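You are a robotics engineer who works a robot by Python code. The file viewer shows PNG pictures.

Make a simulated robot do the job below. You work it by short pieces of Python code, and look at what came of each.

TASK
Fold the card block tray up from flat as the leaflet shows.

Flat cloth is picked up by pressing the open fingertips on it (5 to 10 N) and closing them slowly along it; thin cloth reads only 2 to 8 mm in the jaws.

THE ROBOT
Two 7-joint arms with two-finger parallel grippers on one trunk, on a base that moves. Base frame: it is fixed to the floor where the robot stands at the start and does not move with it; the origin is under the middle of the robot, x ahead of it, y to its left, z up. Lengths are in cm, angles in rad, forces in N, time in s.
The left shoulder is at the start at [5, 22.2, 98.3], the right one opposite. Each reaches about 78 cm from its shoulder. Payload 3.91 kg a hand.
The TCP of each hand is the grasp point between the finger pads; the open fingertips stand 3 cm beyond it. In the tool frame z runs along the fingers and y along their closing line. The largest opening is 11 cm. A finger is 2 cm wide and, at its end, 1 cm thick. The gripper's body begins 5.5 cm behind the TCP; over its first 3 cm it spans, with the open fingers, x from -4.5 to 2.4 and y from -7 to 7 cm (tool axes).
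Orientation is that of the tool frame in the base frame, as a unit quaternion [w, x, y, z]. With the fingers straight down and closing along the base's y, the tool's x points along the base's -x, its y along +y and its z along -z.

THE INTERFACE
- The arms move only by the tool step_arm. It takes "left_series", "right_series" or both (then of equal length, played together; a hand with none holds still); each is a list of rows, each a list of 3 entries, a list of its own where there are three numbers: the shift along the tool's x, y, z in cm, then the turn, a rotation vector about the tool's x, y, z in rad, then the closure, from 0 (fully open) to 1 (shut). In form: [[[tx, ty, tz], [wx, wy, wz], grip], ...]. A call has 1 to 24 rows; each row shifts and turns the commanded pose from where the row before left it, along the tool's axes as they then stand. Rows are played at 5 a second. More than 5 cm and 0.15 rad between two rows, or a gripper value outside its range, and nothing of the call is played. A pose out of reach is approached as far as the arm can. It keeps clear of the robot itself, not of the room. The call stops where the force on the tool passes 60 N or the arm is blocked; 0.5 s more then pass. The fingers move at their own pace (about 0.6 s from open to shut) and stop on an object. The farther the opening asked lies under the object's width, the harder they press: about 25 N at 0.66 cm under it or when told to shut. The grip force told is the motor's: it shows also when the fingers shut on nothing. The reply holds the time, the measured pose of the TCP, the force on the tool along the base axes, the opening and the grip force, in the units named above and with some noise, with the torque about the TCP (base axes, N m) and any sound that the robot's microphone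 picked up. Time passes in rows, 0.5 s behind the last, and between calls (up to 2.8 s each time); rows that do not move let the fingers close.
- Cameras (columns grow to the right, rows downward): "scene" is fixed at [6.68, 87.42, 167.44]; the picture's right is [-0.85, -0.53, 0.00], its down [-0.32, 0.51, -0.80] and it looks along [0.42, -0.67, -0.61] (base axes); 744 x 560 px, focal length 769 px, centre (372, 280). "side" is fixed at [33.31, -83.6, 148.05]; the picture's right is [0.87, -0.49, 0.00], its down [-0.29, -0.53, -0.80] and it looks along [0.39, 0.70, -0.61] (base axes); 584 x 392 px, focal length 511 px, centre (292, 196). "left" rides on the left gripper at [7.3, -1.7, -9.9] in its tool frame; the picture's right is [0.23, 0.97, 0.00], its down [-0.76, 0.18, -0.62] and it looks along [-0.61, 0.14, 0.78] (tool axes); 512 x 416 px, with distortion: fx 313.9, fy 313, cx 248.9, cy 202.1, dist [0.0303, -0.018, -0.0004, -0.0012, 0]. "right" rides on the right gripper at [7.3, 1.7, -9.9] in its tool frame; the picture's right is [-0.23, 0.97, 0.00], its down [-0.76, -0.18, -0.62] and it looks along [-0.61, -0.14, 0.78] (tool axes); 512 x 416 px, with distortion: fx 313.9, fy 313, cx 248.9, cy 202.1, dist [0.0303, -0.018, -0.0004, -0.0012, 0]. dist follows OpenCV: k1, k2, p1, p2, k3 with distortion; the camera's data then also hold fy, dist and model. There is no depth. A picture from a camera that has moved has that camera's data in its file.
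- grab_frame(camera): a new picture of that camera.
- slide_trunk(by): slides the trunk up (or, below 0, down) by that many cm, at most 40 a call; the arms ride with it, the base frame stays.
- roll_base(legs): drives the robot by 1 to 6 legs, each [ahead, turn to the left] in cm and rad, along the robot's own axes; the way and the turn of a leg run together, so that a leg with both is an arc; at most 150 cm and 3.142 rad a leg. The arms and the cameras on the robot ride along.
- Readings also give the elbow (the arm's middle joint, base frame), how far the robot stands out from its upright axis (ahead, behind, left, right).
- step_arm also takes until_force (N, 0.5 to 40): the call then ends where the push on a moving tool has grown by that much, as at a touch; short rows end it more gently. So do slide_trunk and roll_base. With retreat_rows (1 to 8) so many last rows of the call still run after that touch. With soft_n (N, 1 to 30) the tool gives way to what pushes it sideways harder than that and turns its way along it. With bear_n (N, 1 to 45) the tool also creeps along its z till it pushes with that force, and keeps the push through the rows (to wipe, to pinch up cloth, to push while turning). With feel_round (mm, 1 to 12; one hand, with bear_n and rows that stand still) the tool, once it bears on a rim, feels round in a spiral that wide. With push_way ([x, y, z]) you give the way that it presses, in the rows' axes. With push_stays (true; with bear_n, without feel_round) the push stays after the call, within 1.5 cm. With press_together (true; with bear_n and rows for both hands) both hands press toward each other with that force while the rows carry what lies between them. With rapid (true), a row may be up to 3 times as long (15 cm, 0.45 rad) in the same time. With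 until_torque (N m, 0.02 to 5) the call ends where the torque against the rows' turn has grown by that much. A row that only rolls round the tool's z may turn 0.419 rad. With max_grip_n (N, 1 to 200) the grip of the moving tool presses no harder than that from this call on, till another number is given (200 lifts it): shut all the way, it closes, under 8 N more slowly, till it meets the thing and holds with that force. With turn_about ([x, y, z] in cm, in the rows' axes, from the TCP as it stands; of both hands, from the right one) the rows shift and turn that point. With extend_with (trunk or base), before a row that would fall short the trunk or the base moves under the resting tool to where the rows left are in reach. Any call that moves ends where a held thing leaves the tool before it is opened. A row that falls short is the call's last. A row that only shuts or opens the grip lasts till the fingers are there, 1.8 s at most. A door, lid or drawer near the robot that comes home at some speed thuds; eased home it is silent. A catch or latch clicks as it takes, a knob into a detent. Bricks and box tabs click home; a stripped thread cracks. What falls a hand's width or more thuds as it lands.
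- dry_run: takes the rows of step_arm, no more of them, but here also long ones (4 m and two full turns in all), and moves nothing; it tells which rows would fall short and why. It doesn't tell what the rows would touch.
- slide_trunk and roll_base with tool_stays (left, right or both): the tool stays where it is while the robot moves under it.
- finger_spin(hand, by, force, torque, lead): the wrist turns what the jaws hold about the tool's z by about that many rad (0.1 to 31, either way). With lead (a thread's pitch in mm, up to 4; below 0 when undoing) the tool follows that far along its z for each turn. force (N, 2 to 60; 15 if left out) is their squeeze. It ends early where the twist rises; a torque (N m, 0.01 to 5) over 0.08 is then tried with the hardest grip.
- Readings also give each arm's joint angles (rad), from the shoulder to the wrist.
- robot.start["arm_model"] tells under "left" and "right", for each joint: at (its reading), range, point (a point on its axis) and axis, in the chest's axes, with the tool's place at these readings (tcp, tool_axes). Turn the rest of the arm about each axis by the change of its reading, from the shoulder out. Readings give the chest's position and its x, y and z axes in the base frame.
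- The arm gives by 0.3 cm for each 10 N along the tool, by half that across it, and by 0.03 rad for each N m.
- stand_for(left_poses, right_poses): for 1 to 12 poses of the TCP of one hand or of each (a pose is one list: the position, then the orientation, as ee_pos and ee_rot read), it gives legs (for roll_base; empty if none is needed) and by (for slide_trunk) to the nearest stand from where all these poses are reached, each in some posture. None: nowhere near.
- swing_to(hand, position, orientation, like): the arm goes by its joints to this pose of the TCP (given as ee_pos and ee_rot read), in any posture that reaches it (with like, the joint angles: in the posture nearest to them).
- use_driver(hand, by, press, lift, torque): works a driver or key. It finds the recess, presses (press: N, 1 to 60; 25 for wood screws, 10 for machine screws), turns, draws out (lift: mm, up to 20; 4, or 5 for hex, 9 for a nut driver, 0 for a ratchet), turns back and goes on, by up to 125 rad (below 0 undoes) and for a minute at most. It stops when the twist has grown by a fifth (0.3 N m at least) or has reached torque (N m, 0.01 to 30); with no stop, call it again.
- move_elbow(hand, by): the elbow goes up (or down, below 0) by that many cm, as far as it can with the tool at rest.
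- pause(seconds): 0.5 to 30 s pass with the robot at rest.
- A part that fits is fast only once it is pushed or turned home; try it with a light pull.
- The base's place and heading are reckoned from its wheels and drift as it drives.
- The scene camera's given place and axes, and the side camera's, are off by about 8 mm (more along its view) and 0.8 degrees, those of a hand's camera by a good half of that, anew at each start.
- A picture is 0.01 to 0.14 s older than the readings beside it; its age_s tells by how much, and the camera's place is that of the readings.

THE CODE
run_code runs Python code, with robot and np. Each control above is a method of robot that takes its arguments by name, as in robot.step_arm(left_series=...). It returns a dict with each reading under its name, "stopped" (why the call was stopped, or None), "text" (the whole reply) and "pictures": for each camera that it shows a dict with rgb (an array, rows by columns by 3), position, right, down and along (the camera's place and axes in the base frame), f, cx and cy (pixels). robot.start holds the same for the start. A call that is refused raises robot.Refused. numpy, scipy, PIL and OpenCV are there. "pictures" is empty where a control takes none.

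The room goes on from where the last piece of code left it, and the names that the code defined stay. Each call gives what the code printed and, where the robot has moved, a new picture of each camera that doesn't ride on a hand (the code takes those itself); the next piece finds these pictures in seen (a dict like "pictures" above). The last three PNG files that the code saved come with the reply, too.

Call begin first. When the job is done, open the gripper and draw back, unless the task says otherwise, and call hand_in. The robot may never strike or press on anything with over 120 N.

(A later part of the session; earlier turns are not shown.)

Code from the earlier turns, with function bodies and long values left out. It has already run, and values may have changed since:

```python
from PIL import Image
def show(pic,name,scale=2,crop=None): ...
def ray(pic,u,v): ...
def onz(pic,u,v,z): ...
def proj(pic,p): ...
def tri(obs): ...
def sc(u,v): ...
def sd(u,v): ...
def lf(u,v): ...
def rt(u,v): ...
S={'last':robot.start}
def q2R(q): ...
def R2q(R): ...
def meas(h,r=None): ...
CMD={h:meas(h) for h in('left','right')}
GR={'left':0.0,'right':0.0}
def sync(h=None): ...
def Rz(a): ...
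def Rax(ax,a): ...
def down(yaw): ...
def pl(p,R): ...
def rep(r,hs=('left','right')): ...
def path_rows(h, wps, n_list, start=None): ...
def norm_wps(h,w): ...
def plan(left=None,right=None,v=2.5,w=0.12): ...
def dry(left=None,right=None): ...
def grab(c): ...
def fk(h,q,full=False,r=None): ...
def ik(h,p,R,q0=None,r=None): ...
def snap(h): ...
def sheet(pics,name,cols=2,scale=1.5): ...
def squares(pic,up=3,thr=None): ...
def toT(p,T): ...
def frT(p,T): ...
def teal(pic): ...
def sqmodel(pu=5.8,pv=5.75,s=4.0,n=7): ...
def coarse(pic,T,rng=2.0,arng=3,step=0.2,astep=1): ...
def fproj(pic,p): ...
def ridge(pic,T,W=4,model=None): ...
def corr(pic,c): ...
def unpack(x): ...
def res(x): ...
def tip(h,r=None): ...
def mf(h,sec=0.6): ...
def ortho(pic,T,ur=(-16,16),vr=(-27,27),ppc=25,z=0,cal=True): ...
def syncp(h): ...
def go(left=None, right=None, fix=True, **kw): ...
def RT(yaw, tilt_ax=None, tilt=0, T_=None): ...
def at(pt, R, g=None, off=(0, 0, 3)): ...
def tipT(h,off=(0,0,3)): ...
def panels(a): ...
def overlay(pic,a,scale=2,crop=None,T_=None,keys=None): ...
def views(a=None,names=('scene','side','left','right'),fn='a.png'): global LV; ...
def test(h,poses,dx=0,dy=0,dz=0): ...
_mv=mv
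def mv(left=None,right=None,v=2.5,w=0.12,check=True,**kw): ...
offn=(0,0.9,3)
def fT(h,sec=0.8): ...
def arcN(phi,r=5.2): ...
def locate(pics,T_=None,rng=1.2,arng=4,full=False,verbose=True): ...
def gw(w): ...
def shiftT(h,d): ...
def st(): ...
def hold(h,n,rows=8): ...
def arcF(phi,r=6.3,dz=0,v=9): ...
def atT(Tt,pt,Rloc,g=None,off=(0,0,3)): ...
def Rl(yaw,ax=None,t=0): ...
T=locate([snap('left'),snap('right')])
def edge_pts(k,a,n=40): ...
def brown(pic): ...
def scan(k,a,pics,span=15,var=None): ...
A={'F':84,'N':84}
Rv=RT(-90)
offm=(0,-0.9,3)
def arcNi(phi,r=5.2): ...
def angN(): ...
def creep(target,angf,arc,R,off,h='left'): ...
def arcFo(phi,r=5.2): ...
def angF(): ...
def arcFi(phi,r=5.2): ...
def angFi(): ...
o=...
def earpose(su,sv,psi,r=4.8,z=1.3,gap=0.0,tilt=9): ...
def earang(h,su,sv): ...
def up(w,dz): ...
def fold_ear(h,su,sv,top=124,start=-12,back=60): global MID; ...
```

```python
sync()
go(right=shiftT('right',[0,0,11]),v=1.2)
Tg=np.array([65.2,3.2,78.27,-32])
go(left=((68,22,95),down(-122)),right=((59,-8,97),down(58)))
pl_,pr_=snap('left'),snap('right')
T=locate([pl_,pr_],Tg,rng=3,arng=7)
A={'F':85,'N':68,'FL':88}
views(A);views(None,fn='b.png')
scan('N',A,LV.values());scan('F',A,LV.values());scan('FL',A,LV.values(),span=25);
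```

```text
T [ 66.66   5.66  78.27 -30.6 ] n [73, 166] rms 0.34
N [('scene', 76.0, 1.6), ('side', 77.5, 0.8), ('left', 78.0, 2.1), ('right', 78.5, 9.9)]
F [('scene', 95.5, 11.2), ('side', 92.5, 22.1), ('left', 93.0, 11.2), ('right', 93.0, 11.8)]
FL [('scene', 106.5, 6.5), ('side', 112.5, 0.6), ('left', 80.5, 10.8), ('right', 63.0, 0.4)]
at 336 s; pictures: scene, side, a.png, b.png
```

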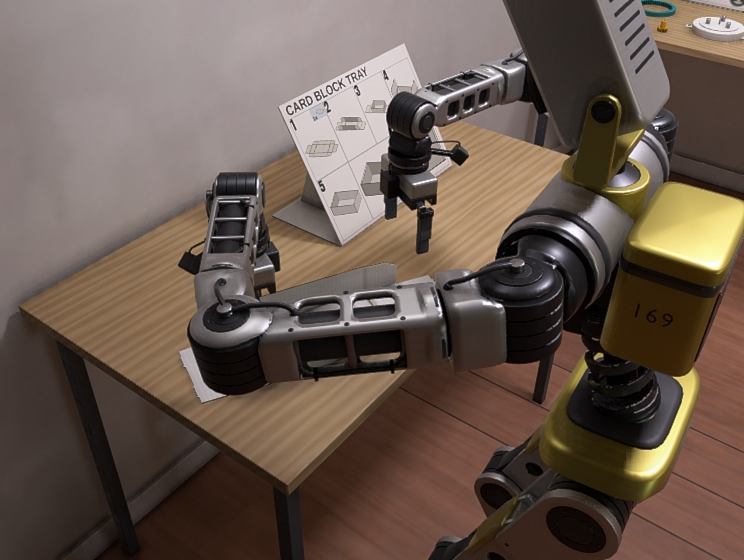

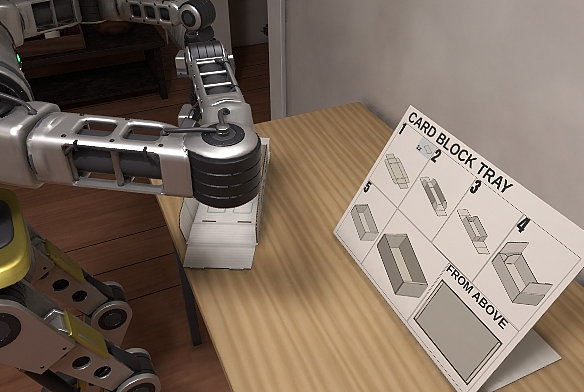

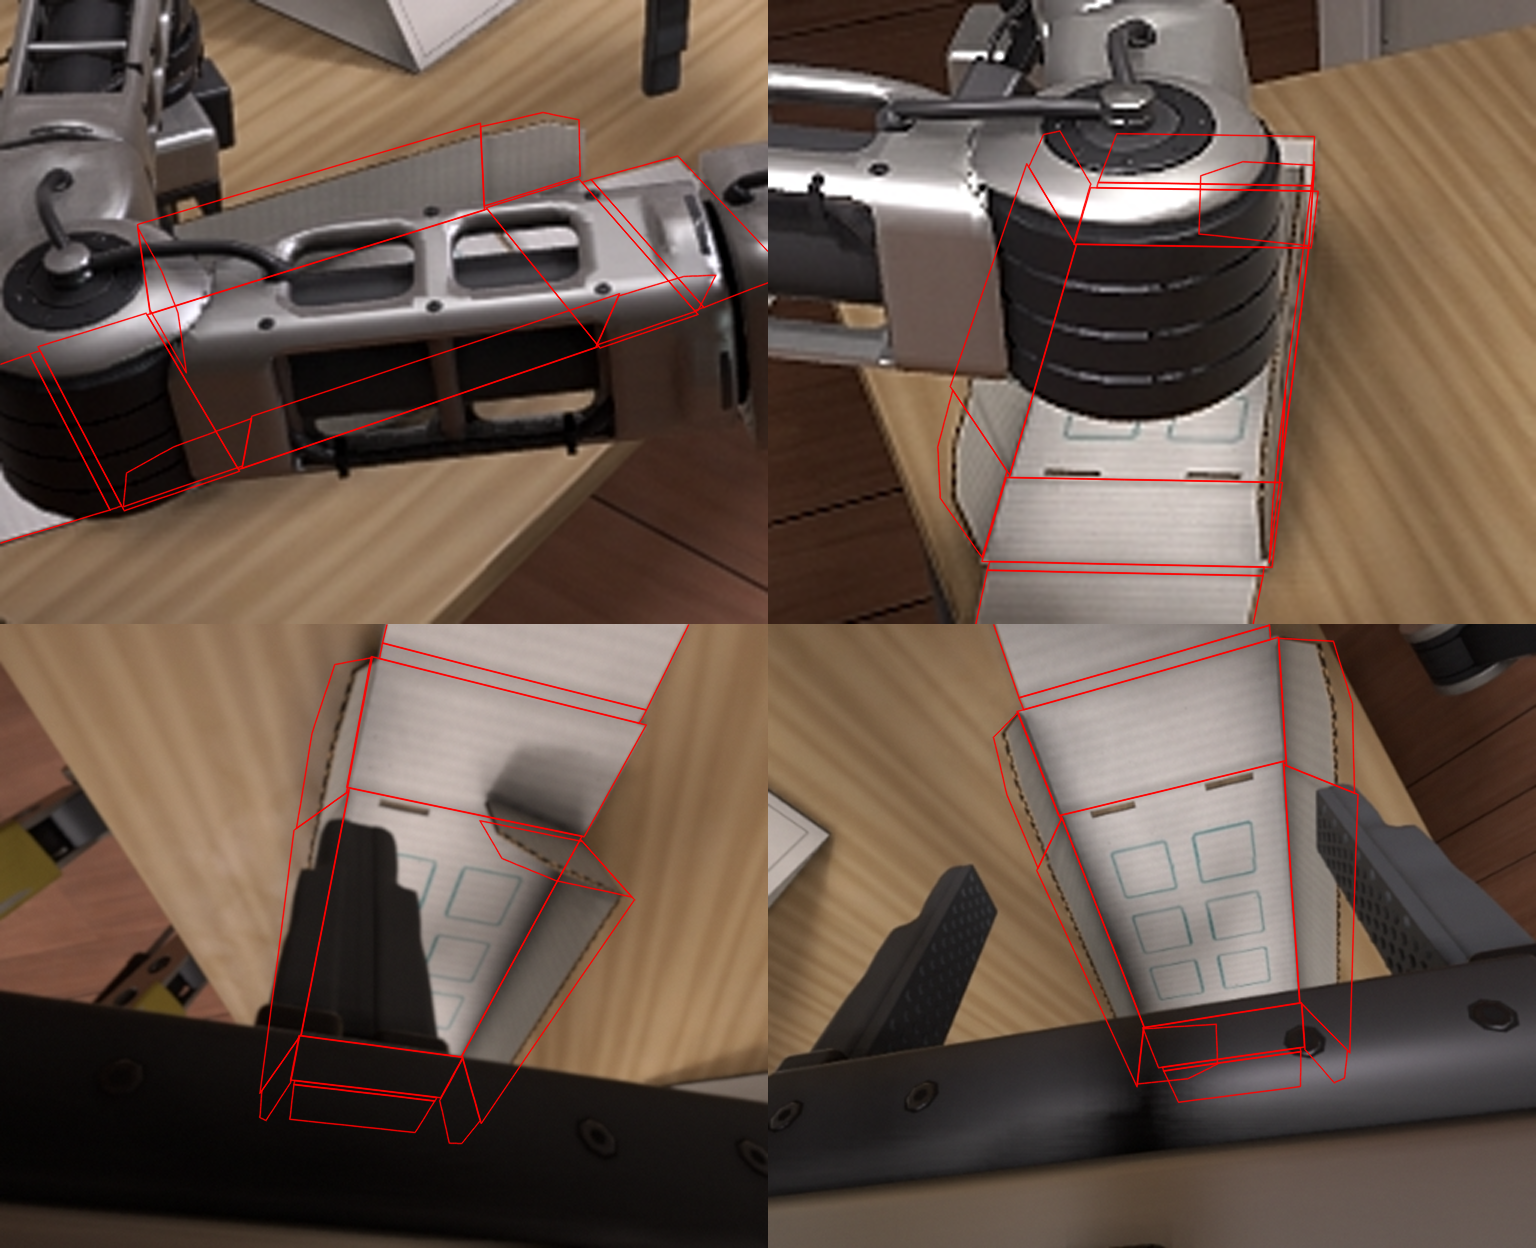

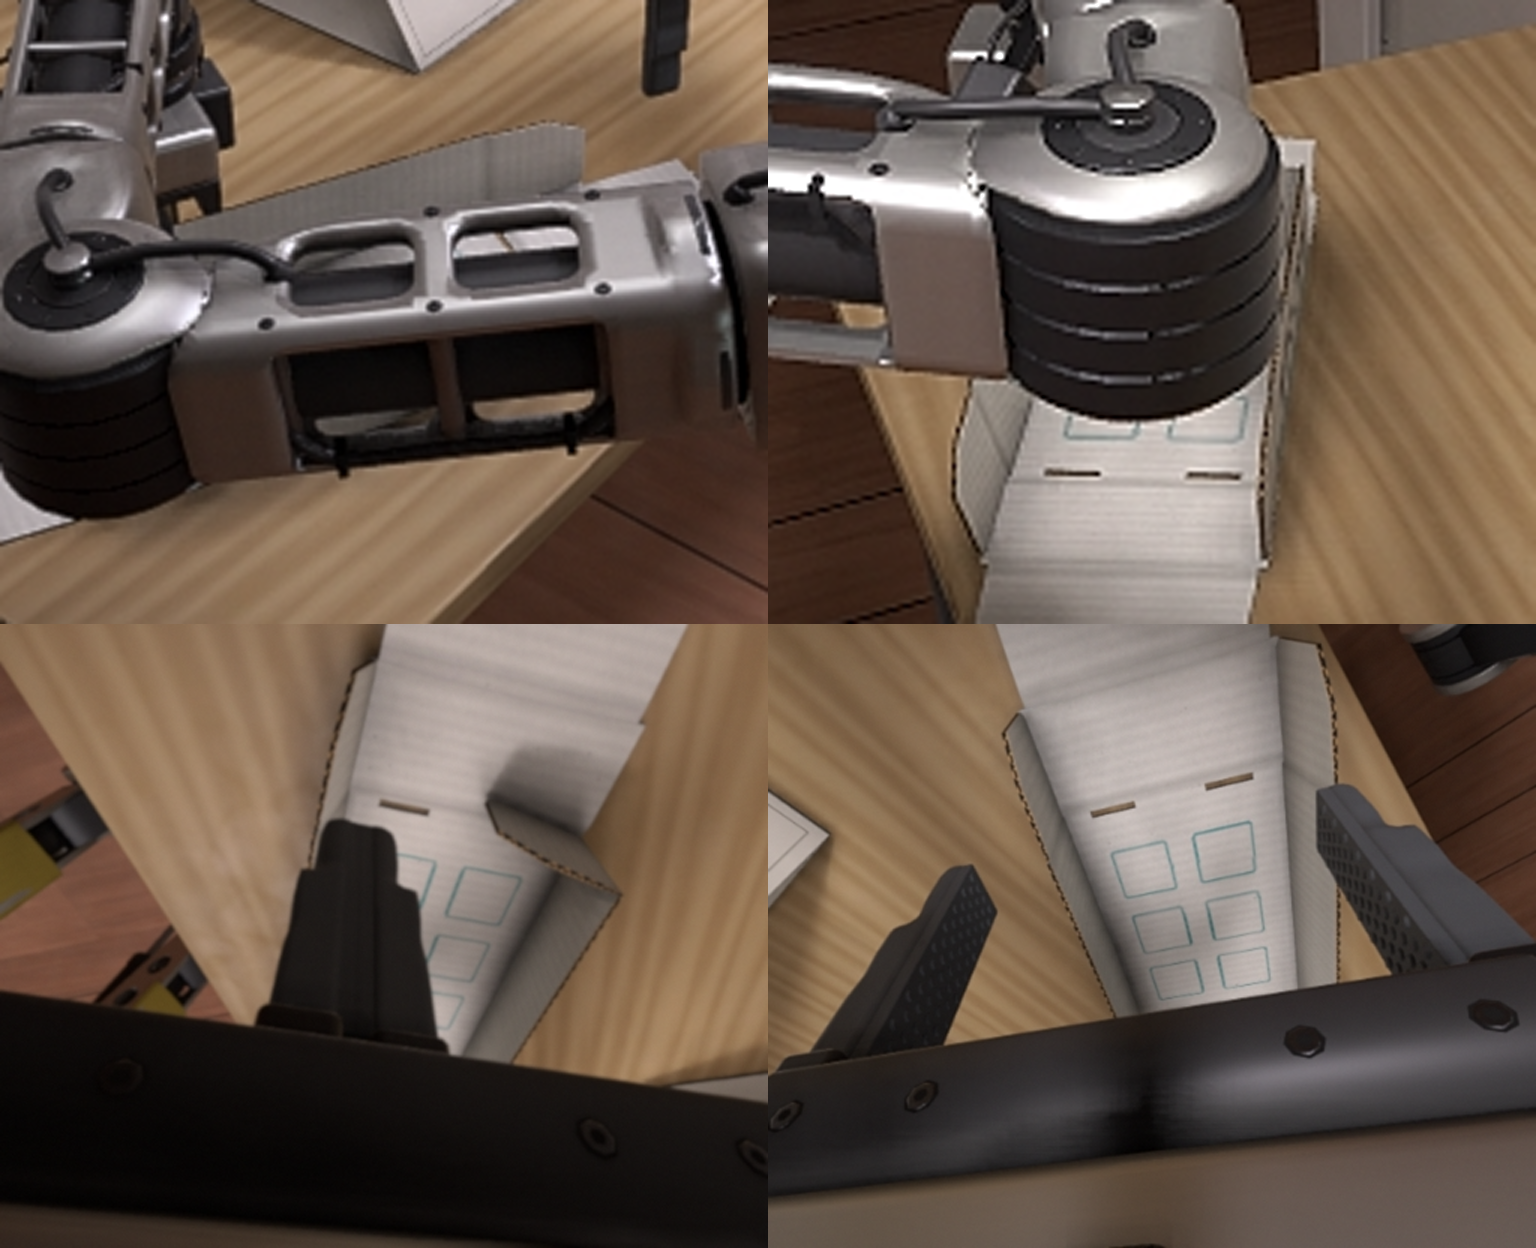

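```python
def hboxes(h,g):
    w=11*(1-g);cy=-1.7 if h=='left' else 1.7
    return [((-1,w/2,-5.5),(1,w/2+1.5,3)),((-1,-w/2-1.5,-5.5),(1,-w/2,3)),((-4.5,-7,-8.5),(2.4,7,-5.5)),((-4.5,-5.5,-13),(3,5.5,-8.5)),((-3.8,-3.8,-23),(3.8,3.8,-13)),((5.3,cy-2,-12),(9.3,cy+2,-8))]
def hpts(h,g):
    o=[]
    for a,b in hboxes(h,g):
        ax=[np.linspace(a[i],b[i],max(2,int((b[i]-a[i])/1.2)+1)) for i in range(3)]
        o.append(np.stack(np.meshgrid(*ax),-1).reshape(-1,3))
    return np.concatenate(o)
def hdist(pl,Rl_,gl,pr,Rr,gr):
    X=(hpts('left',gl)@Rl_.T+pl-pr)@Rr;m=99
    for a,b in hboxes('right',gr):
        q=np.maximum(np.array(a)-X,X-np.array(b));d=np.linalg.norm(np.maximum(q,0),axis=1)+np.minimum(q.max(1),0);m=min(m,d.min())
    return m
def mv(left=None,right=None,v=2.5,w=0.12,check=True,**kw):
    RW=plan(left,right,v=2,w=0.15);n=len(next(iter(RW.values())));m=99
    for i in range(n):
        s={h:((RW[h][i][1],RW[h][i][2],RW[h][i][0][2]) if h in RW else meas(h)+(GR[h],)) for h in('left','right')}
        m=min(m,hdist(*s['left'],*s['right']))
    if m<0.3: raise RuntimeError('hands too close %.2f'%m)
    if check:
        RW=plan(left,right,v=30,w=0.6)
        if len(next(iter(RW.values())))<=24:
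            t=robot.dry_run(**{h+'_series':[x[0] for x in RW[h]] for h in RW})['text']
            if 'every row is in reach' not in t: raise RuntimeError(t)
    return _mv(left=left,right=right,v=v,w=w,**kw)
def earang(h,su,sv):
    p=tipT(h)-[su*7.2,sv*11,0];base=np.degrees(np.arctan2(-su*p[0],sv*p[1]))
    for psi in np.arange(base,base+60,.25):
        s,c=np.sin(np.radians(psi)),np.cos(np.radians(psi));n=np.array([su*c,sv*s,0])
        if p@n>=(0.95*abs(c)+abs(s)+.24): return psi
# test of the angle function on planned poses
_t=tipT
for su,sv in((1,1),(-1,1),(1,-1),(-1,-1)):
    o=[]
    for psi in(20,70,95,124):
        w_=earpose(su,sv,psi);tipT=lambda h,off=None:toT(w_[0]+3*w_[1][:,2],T);o.append(round(earang('left',su,sv),1))
    print(su,sv,o)
tipT=_t
go(right=((52,-24,99),down(60)))
Rloc=Rl(-90,[0,1,0],-2)
go(left=[at((7.3,0,12),Rz(T[3])@Rloc,gw(3.5)),at((7.3,0,8),Rz(T[3])@Rloc)])
T=locate([snap('left')])
go(left=at((7.27,0,1.5),Rz(T[3])@Rloc),v=1.5)
views(A,names=('left','side'))
```

```text
1 1 [np.float64(20.0), np.float64(70.0), np.float64(95.0), np.float64(124.1)]
-1 1 [np.float64(20.0), np.float64(70.0), np.float64(95.0), np.float64(124.1)]
1 -1 [np.float64(20.0), np.float64(70.0), np.float64(95.0), np.float64(124.1)]
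-1 -1 [np.float64(20.0), np.float64(70.0), np.float64(95.0), np.float64(124.1)]
T [ 66.58   5.67  78.27 -30.46] n [102] rms 0.50
at 344 s; pictures: scene, side, a.png
```

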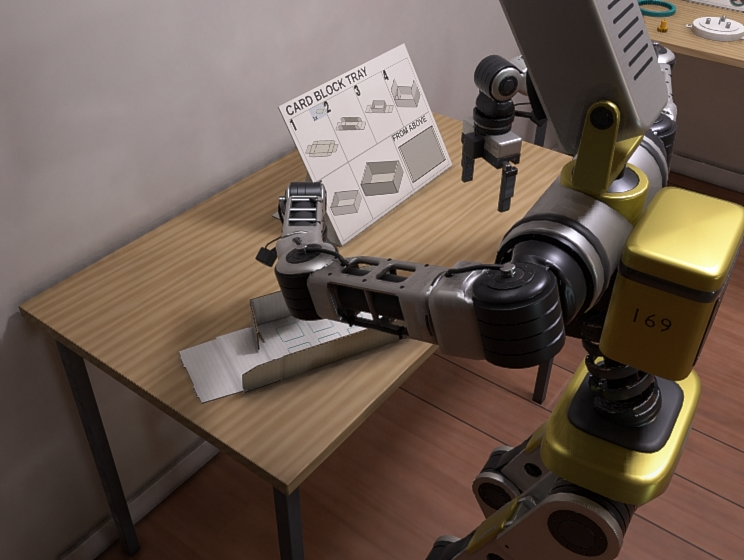

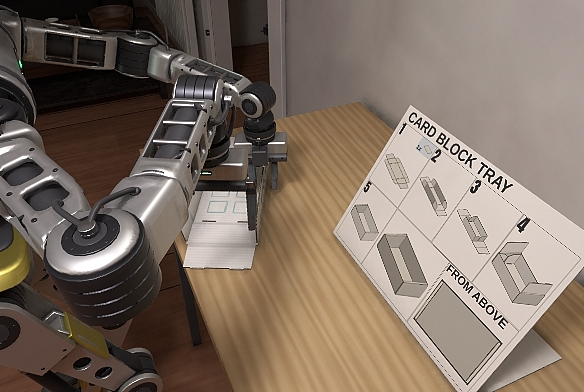

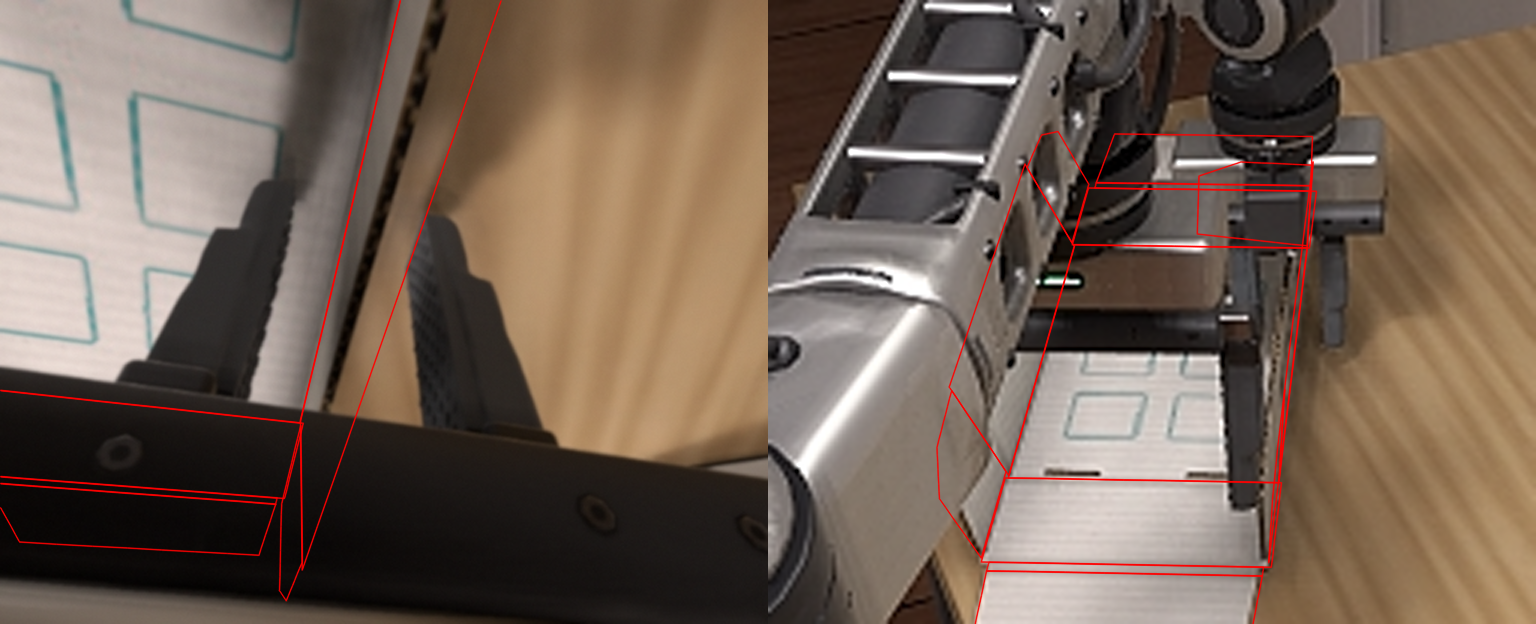

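```python
r=mv(left=(None,None,1.0),hold=4,quiet=True)
pg=np.array([7.3,0,1.5]);Tn=np.array([63.5,12.8,78.27,-4.5])
go(left=[atT(T+[0,0,2.5,0],pg,Rl(-90,[0,1,0],9)),atT(Tn+[0,0,2.5,0],pg,Rl(-90,[0,1,0],9)),atT(Tn+[0,0,.8,0],pg,Rl(-90,[0,1,0],5))],v=1.2,w=0.06)
r=mv(left=atT(Tn+[0,0,0.05,0],pg,Rl(-90,[0,1,0],0)),v=0.3,w=0.03,until_force=3,quiet=True)
mv(left=(None,None,gw(3.5)),hold=3,quiet=True)
T=Tn.copy()
go(left=shiftT('left',[0,0,8]))
go(left=at((0,12,10),RT(-90),1.0))
go(right=[at((-2,-10,12),RT(130)),at((0,-4,8),RT(180))])
T=locate([snap('left'),snap('right')])
go(right=at((0,-4,0.3),RT(180),gw(10)));hold('right',20)
A={'F':90,'N':78,'FL':76};views(A)
scan('N',A,LV.values());scan('F',A,LV.values());scan('FL',A,LV.values(),span=25);
```

```text
T [63.61 12.87 78.27 -4.21] n [60, 160] rms 0.57
t 365.1 stop=None
  r p[63.12  8.81 81.26] F[-2.2 -5.6 19.7] M[-0.01  0.07  0.02] w10.01 gf0.0
  >> left_mean force: [0.11, 0.27, 0.08]
  >> right_mean force: [-2.54, -4.15, 16.94]
  >> right_still pressing with: 20
  >> right joints allow a turn about the tool's z of: [5.411, -1.222]
N [('scene', 85.5, 2.3), ('side', 77.5, 2.0), ('left', 79.5, 20.0), ('right', 70.0, 0.2)]
F [('scene', 104.5, 1.0), ('side', 92.0, 6.1), ('left', 90.0, 11.2), ('right', 102.0, 5.7)]
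FL [('scene', 72.5, 1.6), ('side', 62.0, 2.1), ('left', 79.0, 13.6), ('right', 51.0, 0.0)]
at 365 s; pictures: scene, side, a.png
```

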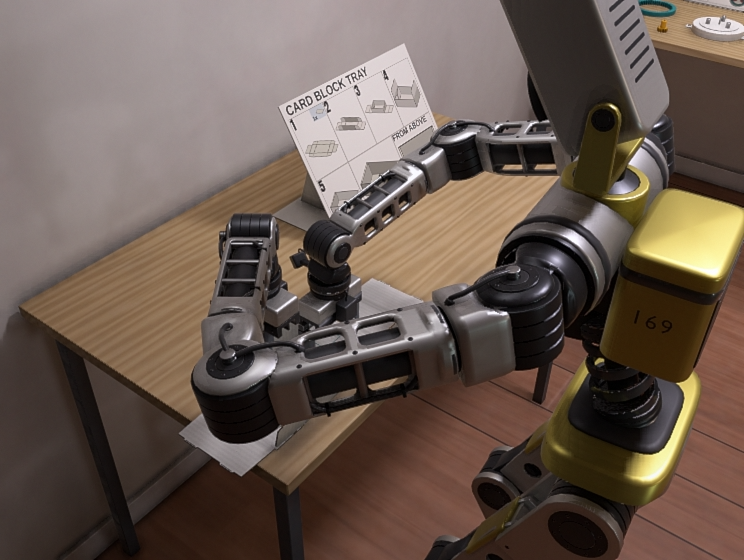

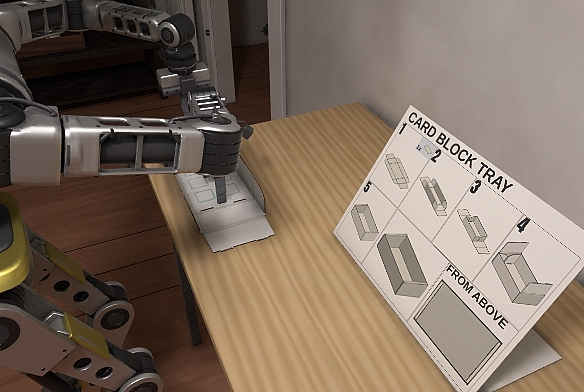

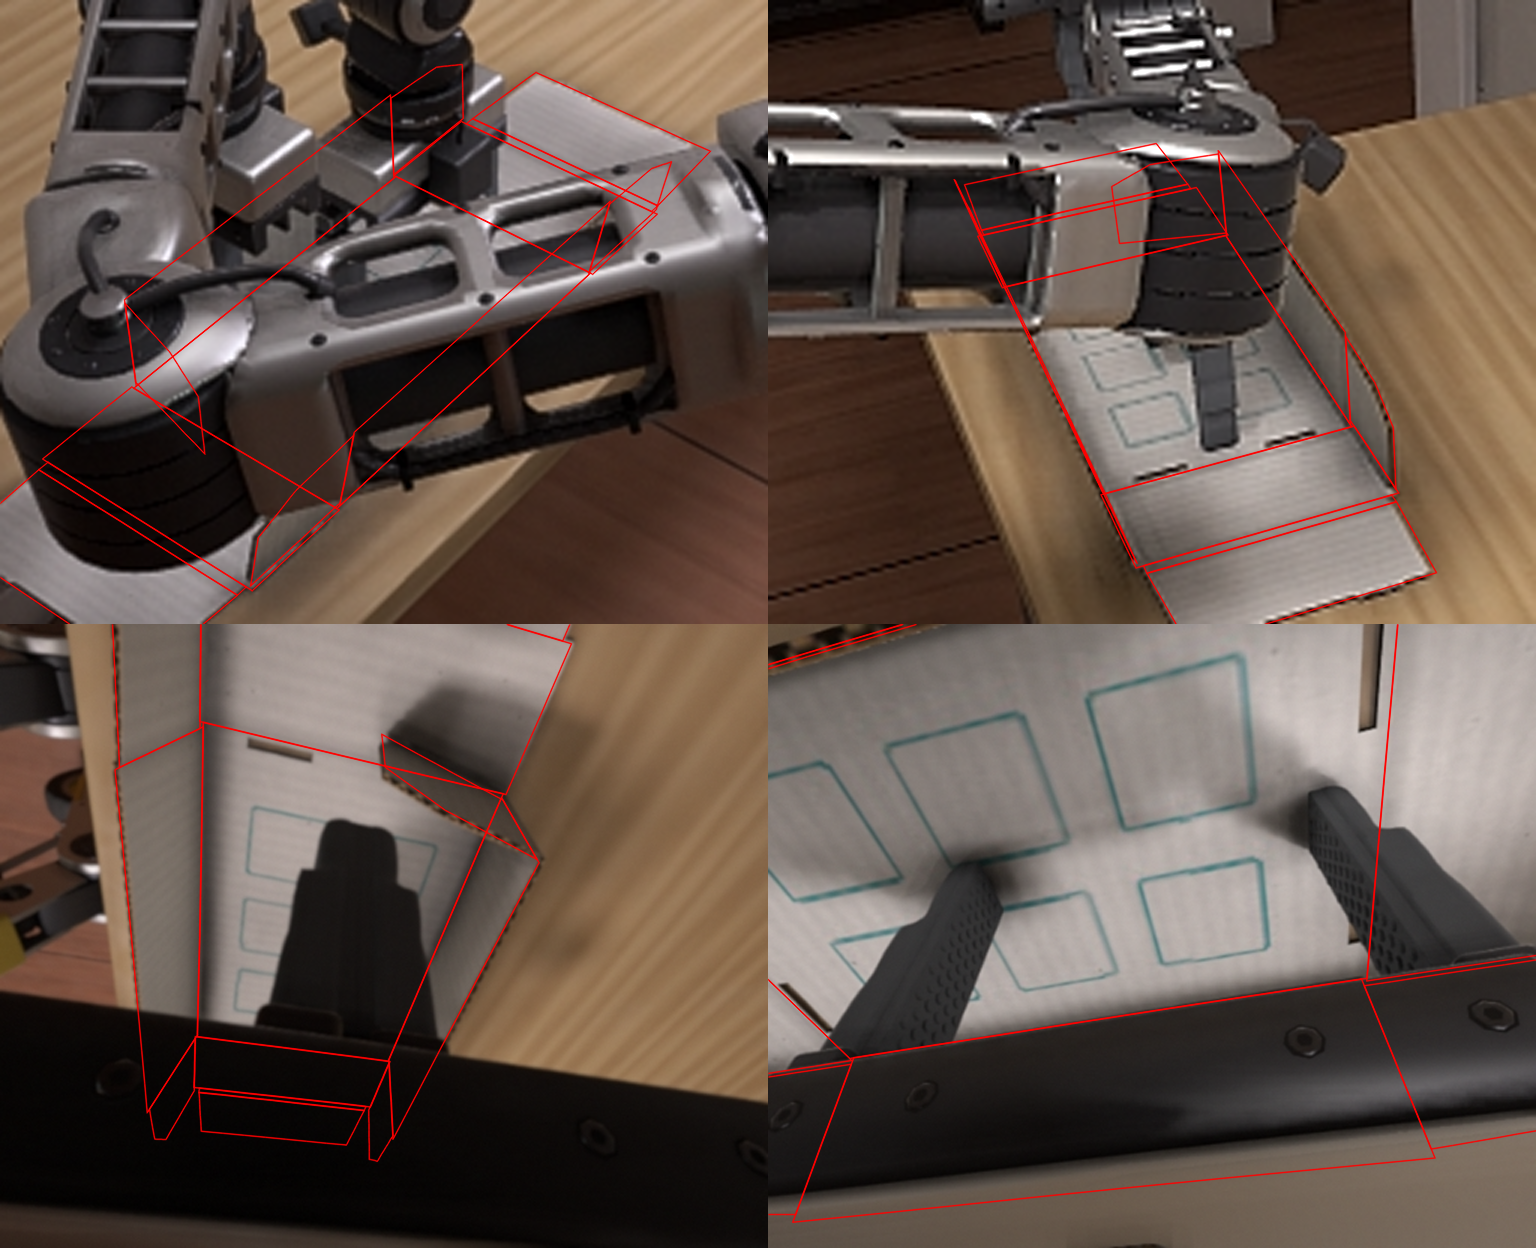

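```python
Rn=RT(-90,[0,-1,0],16)
go(left=[at((-10.5,9,8),RT(-90,[0,-1,0],5),off=offn),at(arcN(55),Rn,off=offn)])
mv(left=[at(arcN(p),Rn,off=offn) for p in(65,80,100,112,119)],v=0.5,quiet=True);print(angN())
def creep(target,angf,arc,h='left'):
    for i in range(3):
        a=angf()
        if a>target-1.0 or a<target-15: break
        d=np.array(arc(target))-np.array(arc(a))
        mv(**{h:shiftT(h,d*0.85)},v=0.3,quiet=True);print('  ang',angf())
creep(123,angN,arcN)
mv(left=[at(arcN(p),Rn,off=offn) for p in(115,100,85,65)],v=0.6,quiet=True)
A['N']=87;views(A);scan('N',A,[LV['side'],LV['left']]);
```

```text
117.24640850756948
  !! dev left [ 0.01 -0.12  0.3 ] 0.002
  ang 122.31759388421344
N [('side', 85.5, 6.7), ('left', 85.5, 5.2)]
at 375 s; pictures: scene, side, a.png
```

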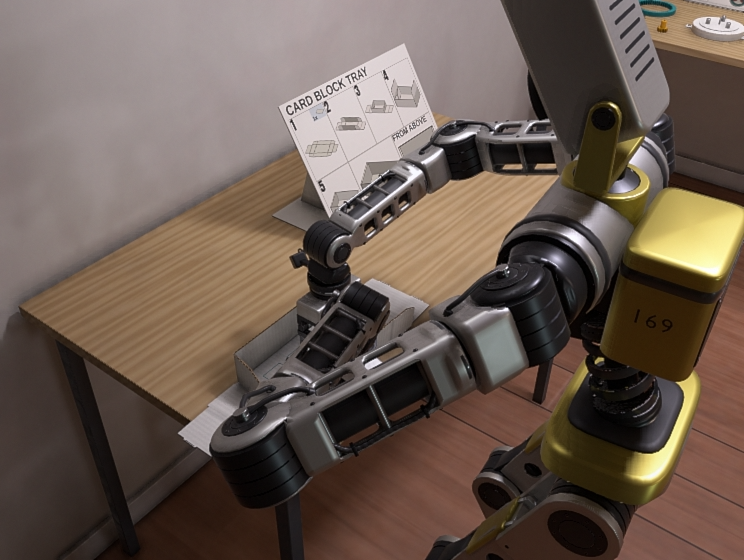

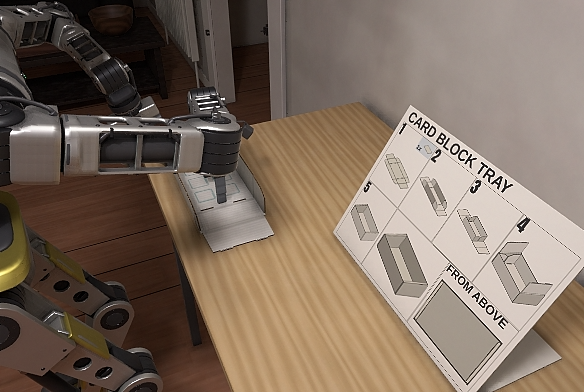

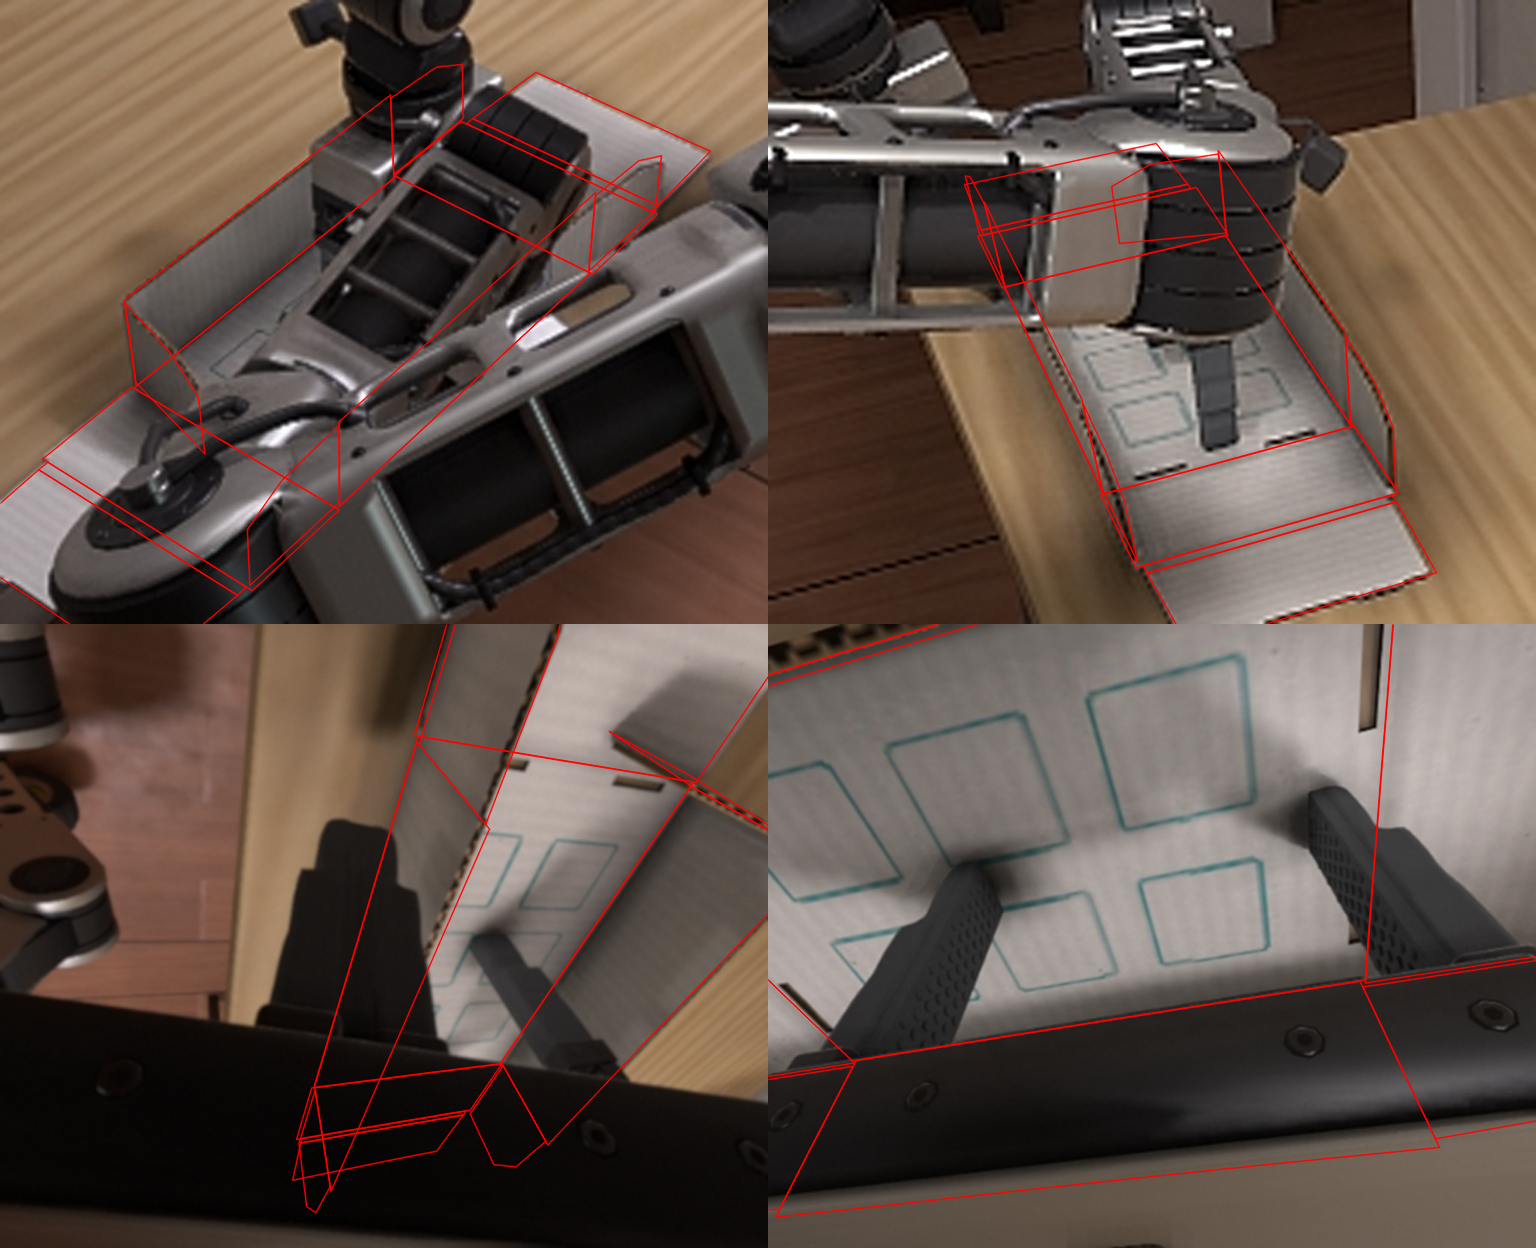

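```python
def fold_ear(h,su,sv,top=130,start=-12,back=62):
    w0=earpose(su,sv,start)
    p,R=CMD[h];zt=(p+3*R[:,2])[2]-T[2]
    go(**{h:[(p+[0,0,max(0.01,8.3-zt)],),up(w0,7),w0]})
    ps=list(np.arange(start+12,top-14,12))+[top-6]
    mv(**{h:[earpose(su,sv,p) for p in ps]},v=0.7,quiet=True);print('ang',earang(h,su,sv))
    for i in range(3):
        a=earang(h,su,sv)
        if a is None or a>top-1.5 or a<top-15: break
        d=earpose(su,sv,top)[0]-earpose(su,sv,a)[0]
        mv(**{h:(CMD[h][0]+d*.9,)},v=0.3,quiet=True);print('ang',earang(h,su,sv))
    print(fT(h))
    global MID; MID=snap(h)
    mv(**{h:[earpose(su,sv,p) for p in np.arange(top-12,back-1,-12)]},v=0.8,quiet=True)
fold_ear('left',1,1,top=130,start=58)
Image.fromarray(overlay(MID,dict(A,FL=130))).save('b.png')
go(left=[shiftT('left',[0,0,7.5]),at((0,13,9),RT(-90))])
A['FL']=90;A['N']=86;views(A)
scan('FL',A,[LV['left'],LV['scene']],span=20);scan('F',A,[LV['left'],LV['side']],span=8);
```

```text
ang 123.91554717710225
ang 130.2758658791843
[-0.06  1.19  0.  ]
  !! dev left [-0.25 -0.27 -0.01] 0.007
FL [('left', 90.5, 6.3), ('scene', 75.0, 1.0)]
F [('left', 88.0, 10.4), ('side', 91.5, 5.9)]
at 387 s; pictures: scene, side, b.png, a.png
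```

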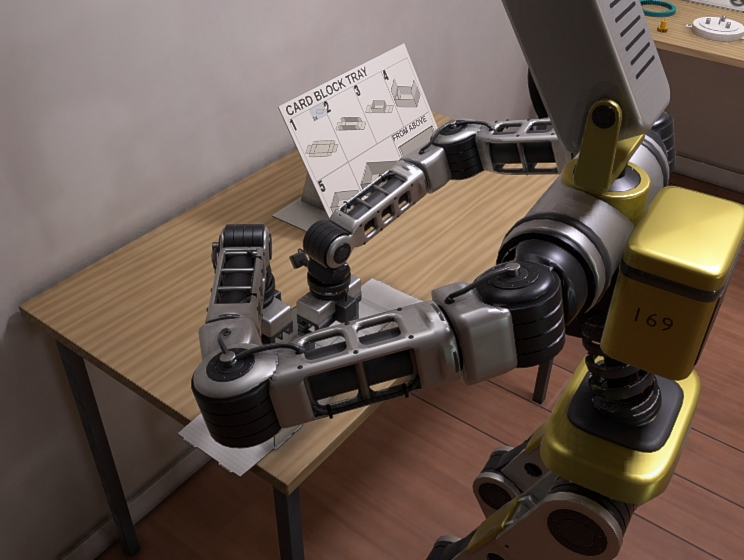

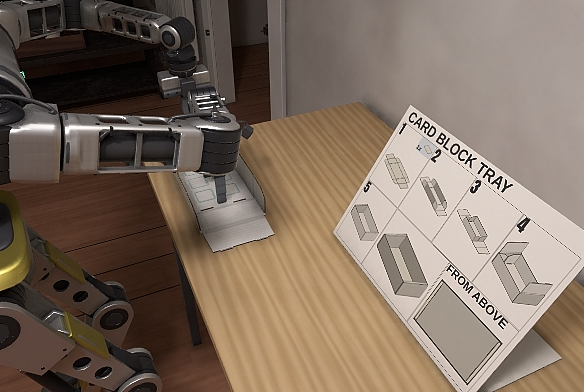

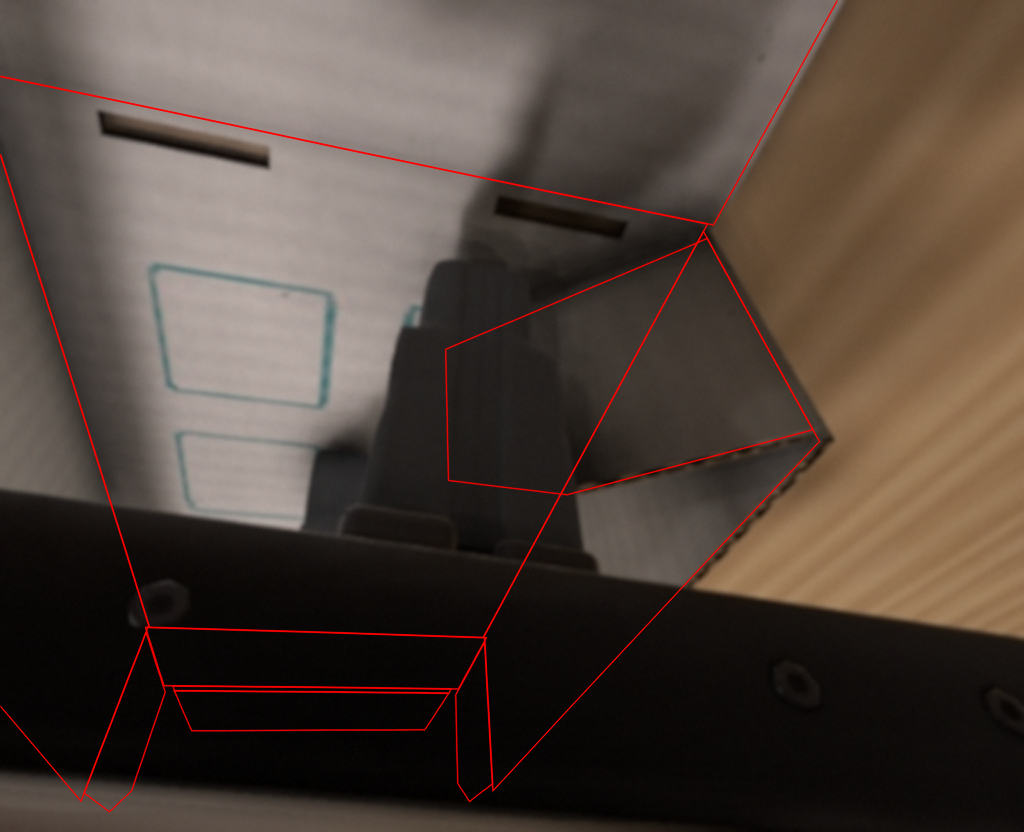

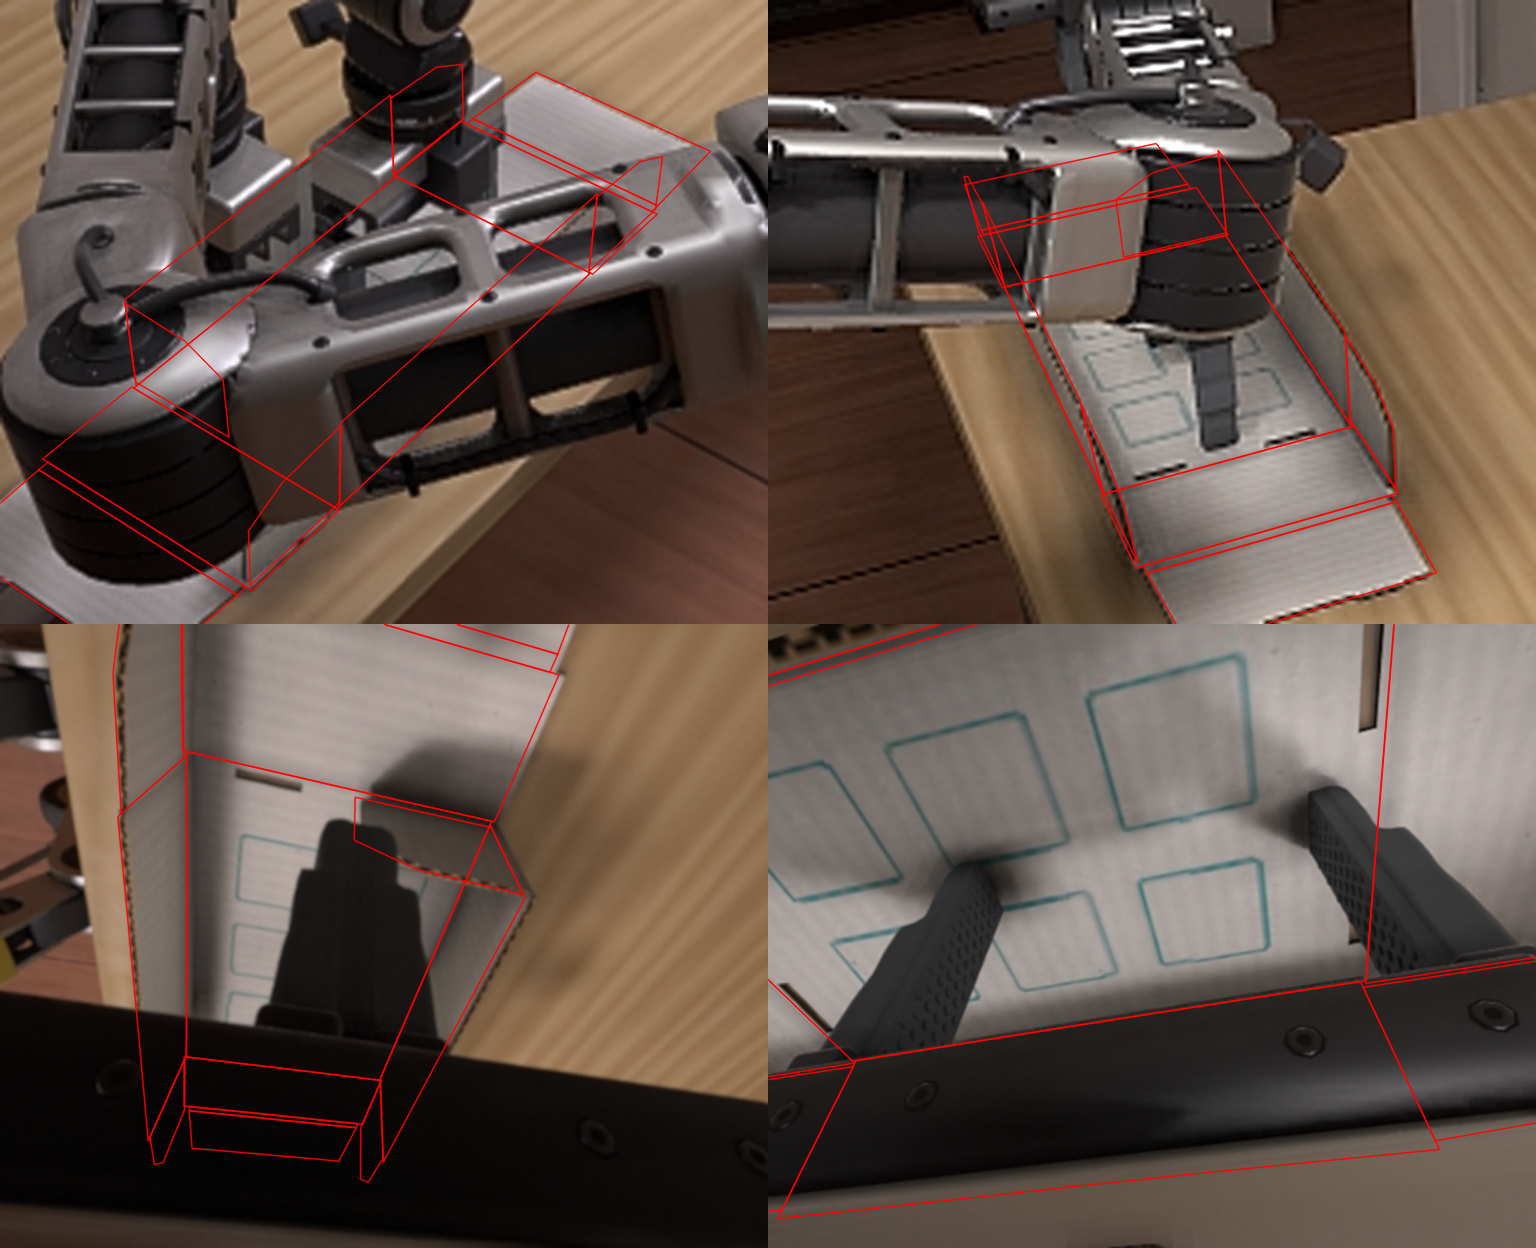

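```python
fold_ear('left',-1,1,top=130,start=-16)
Image.fromarray(overlay(MID,dict(A,NL=130))).save('b.png')
go(left=[shiftT('left',[0,0,7.5]),at((0,16,9),RT(-90))])
A['NL']=90;views(A)
scan('NL',A,[LV['left'],LV['scene']],span=20);scan('FL',A,[LV['left']],span=20);scan('N',A,[LV['left'],LV['side']],span=8);
```

```text
ang 124.18618095345464
  !! dev left [ 0.22 -0.24 -0.13] 0.006
ang 129.55167323017668
[-0.15  1.24  0.36]
NL [('left', 91.5, 5.5), ('scene', 97.0, 2.7)]
FL [('left', 94.0, 1.8)]
N [('left', 86.0, 11.7), ('side', 83.5, 3.0)]
at 403 s; pictures: scene, side, b.png, a.png
```

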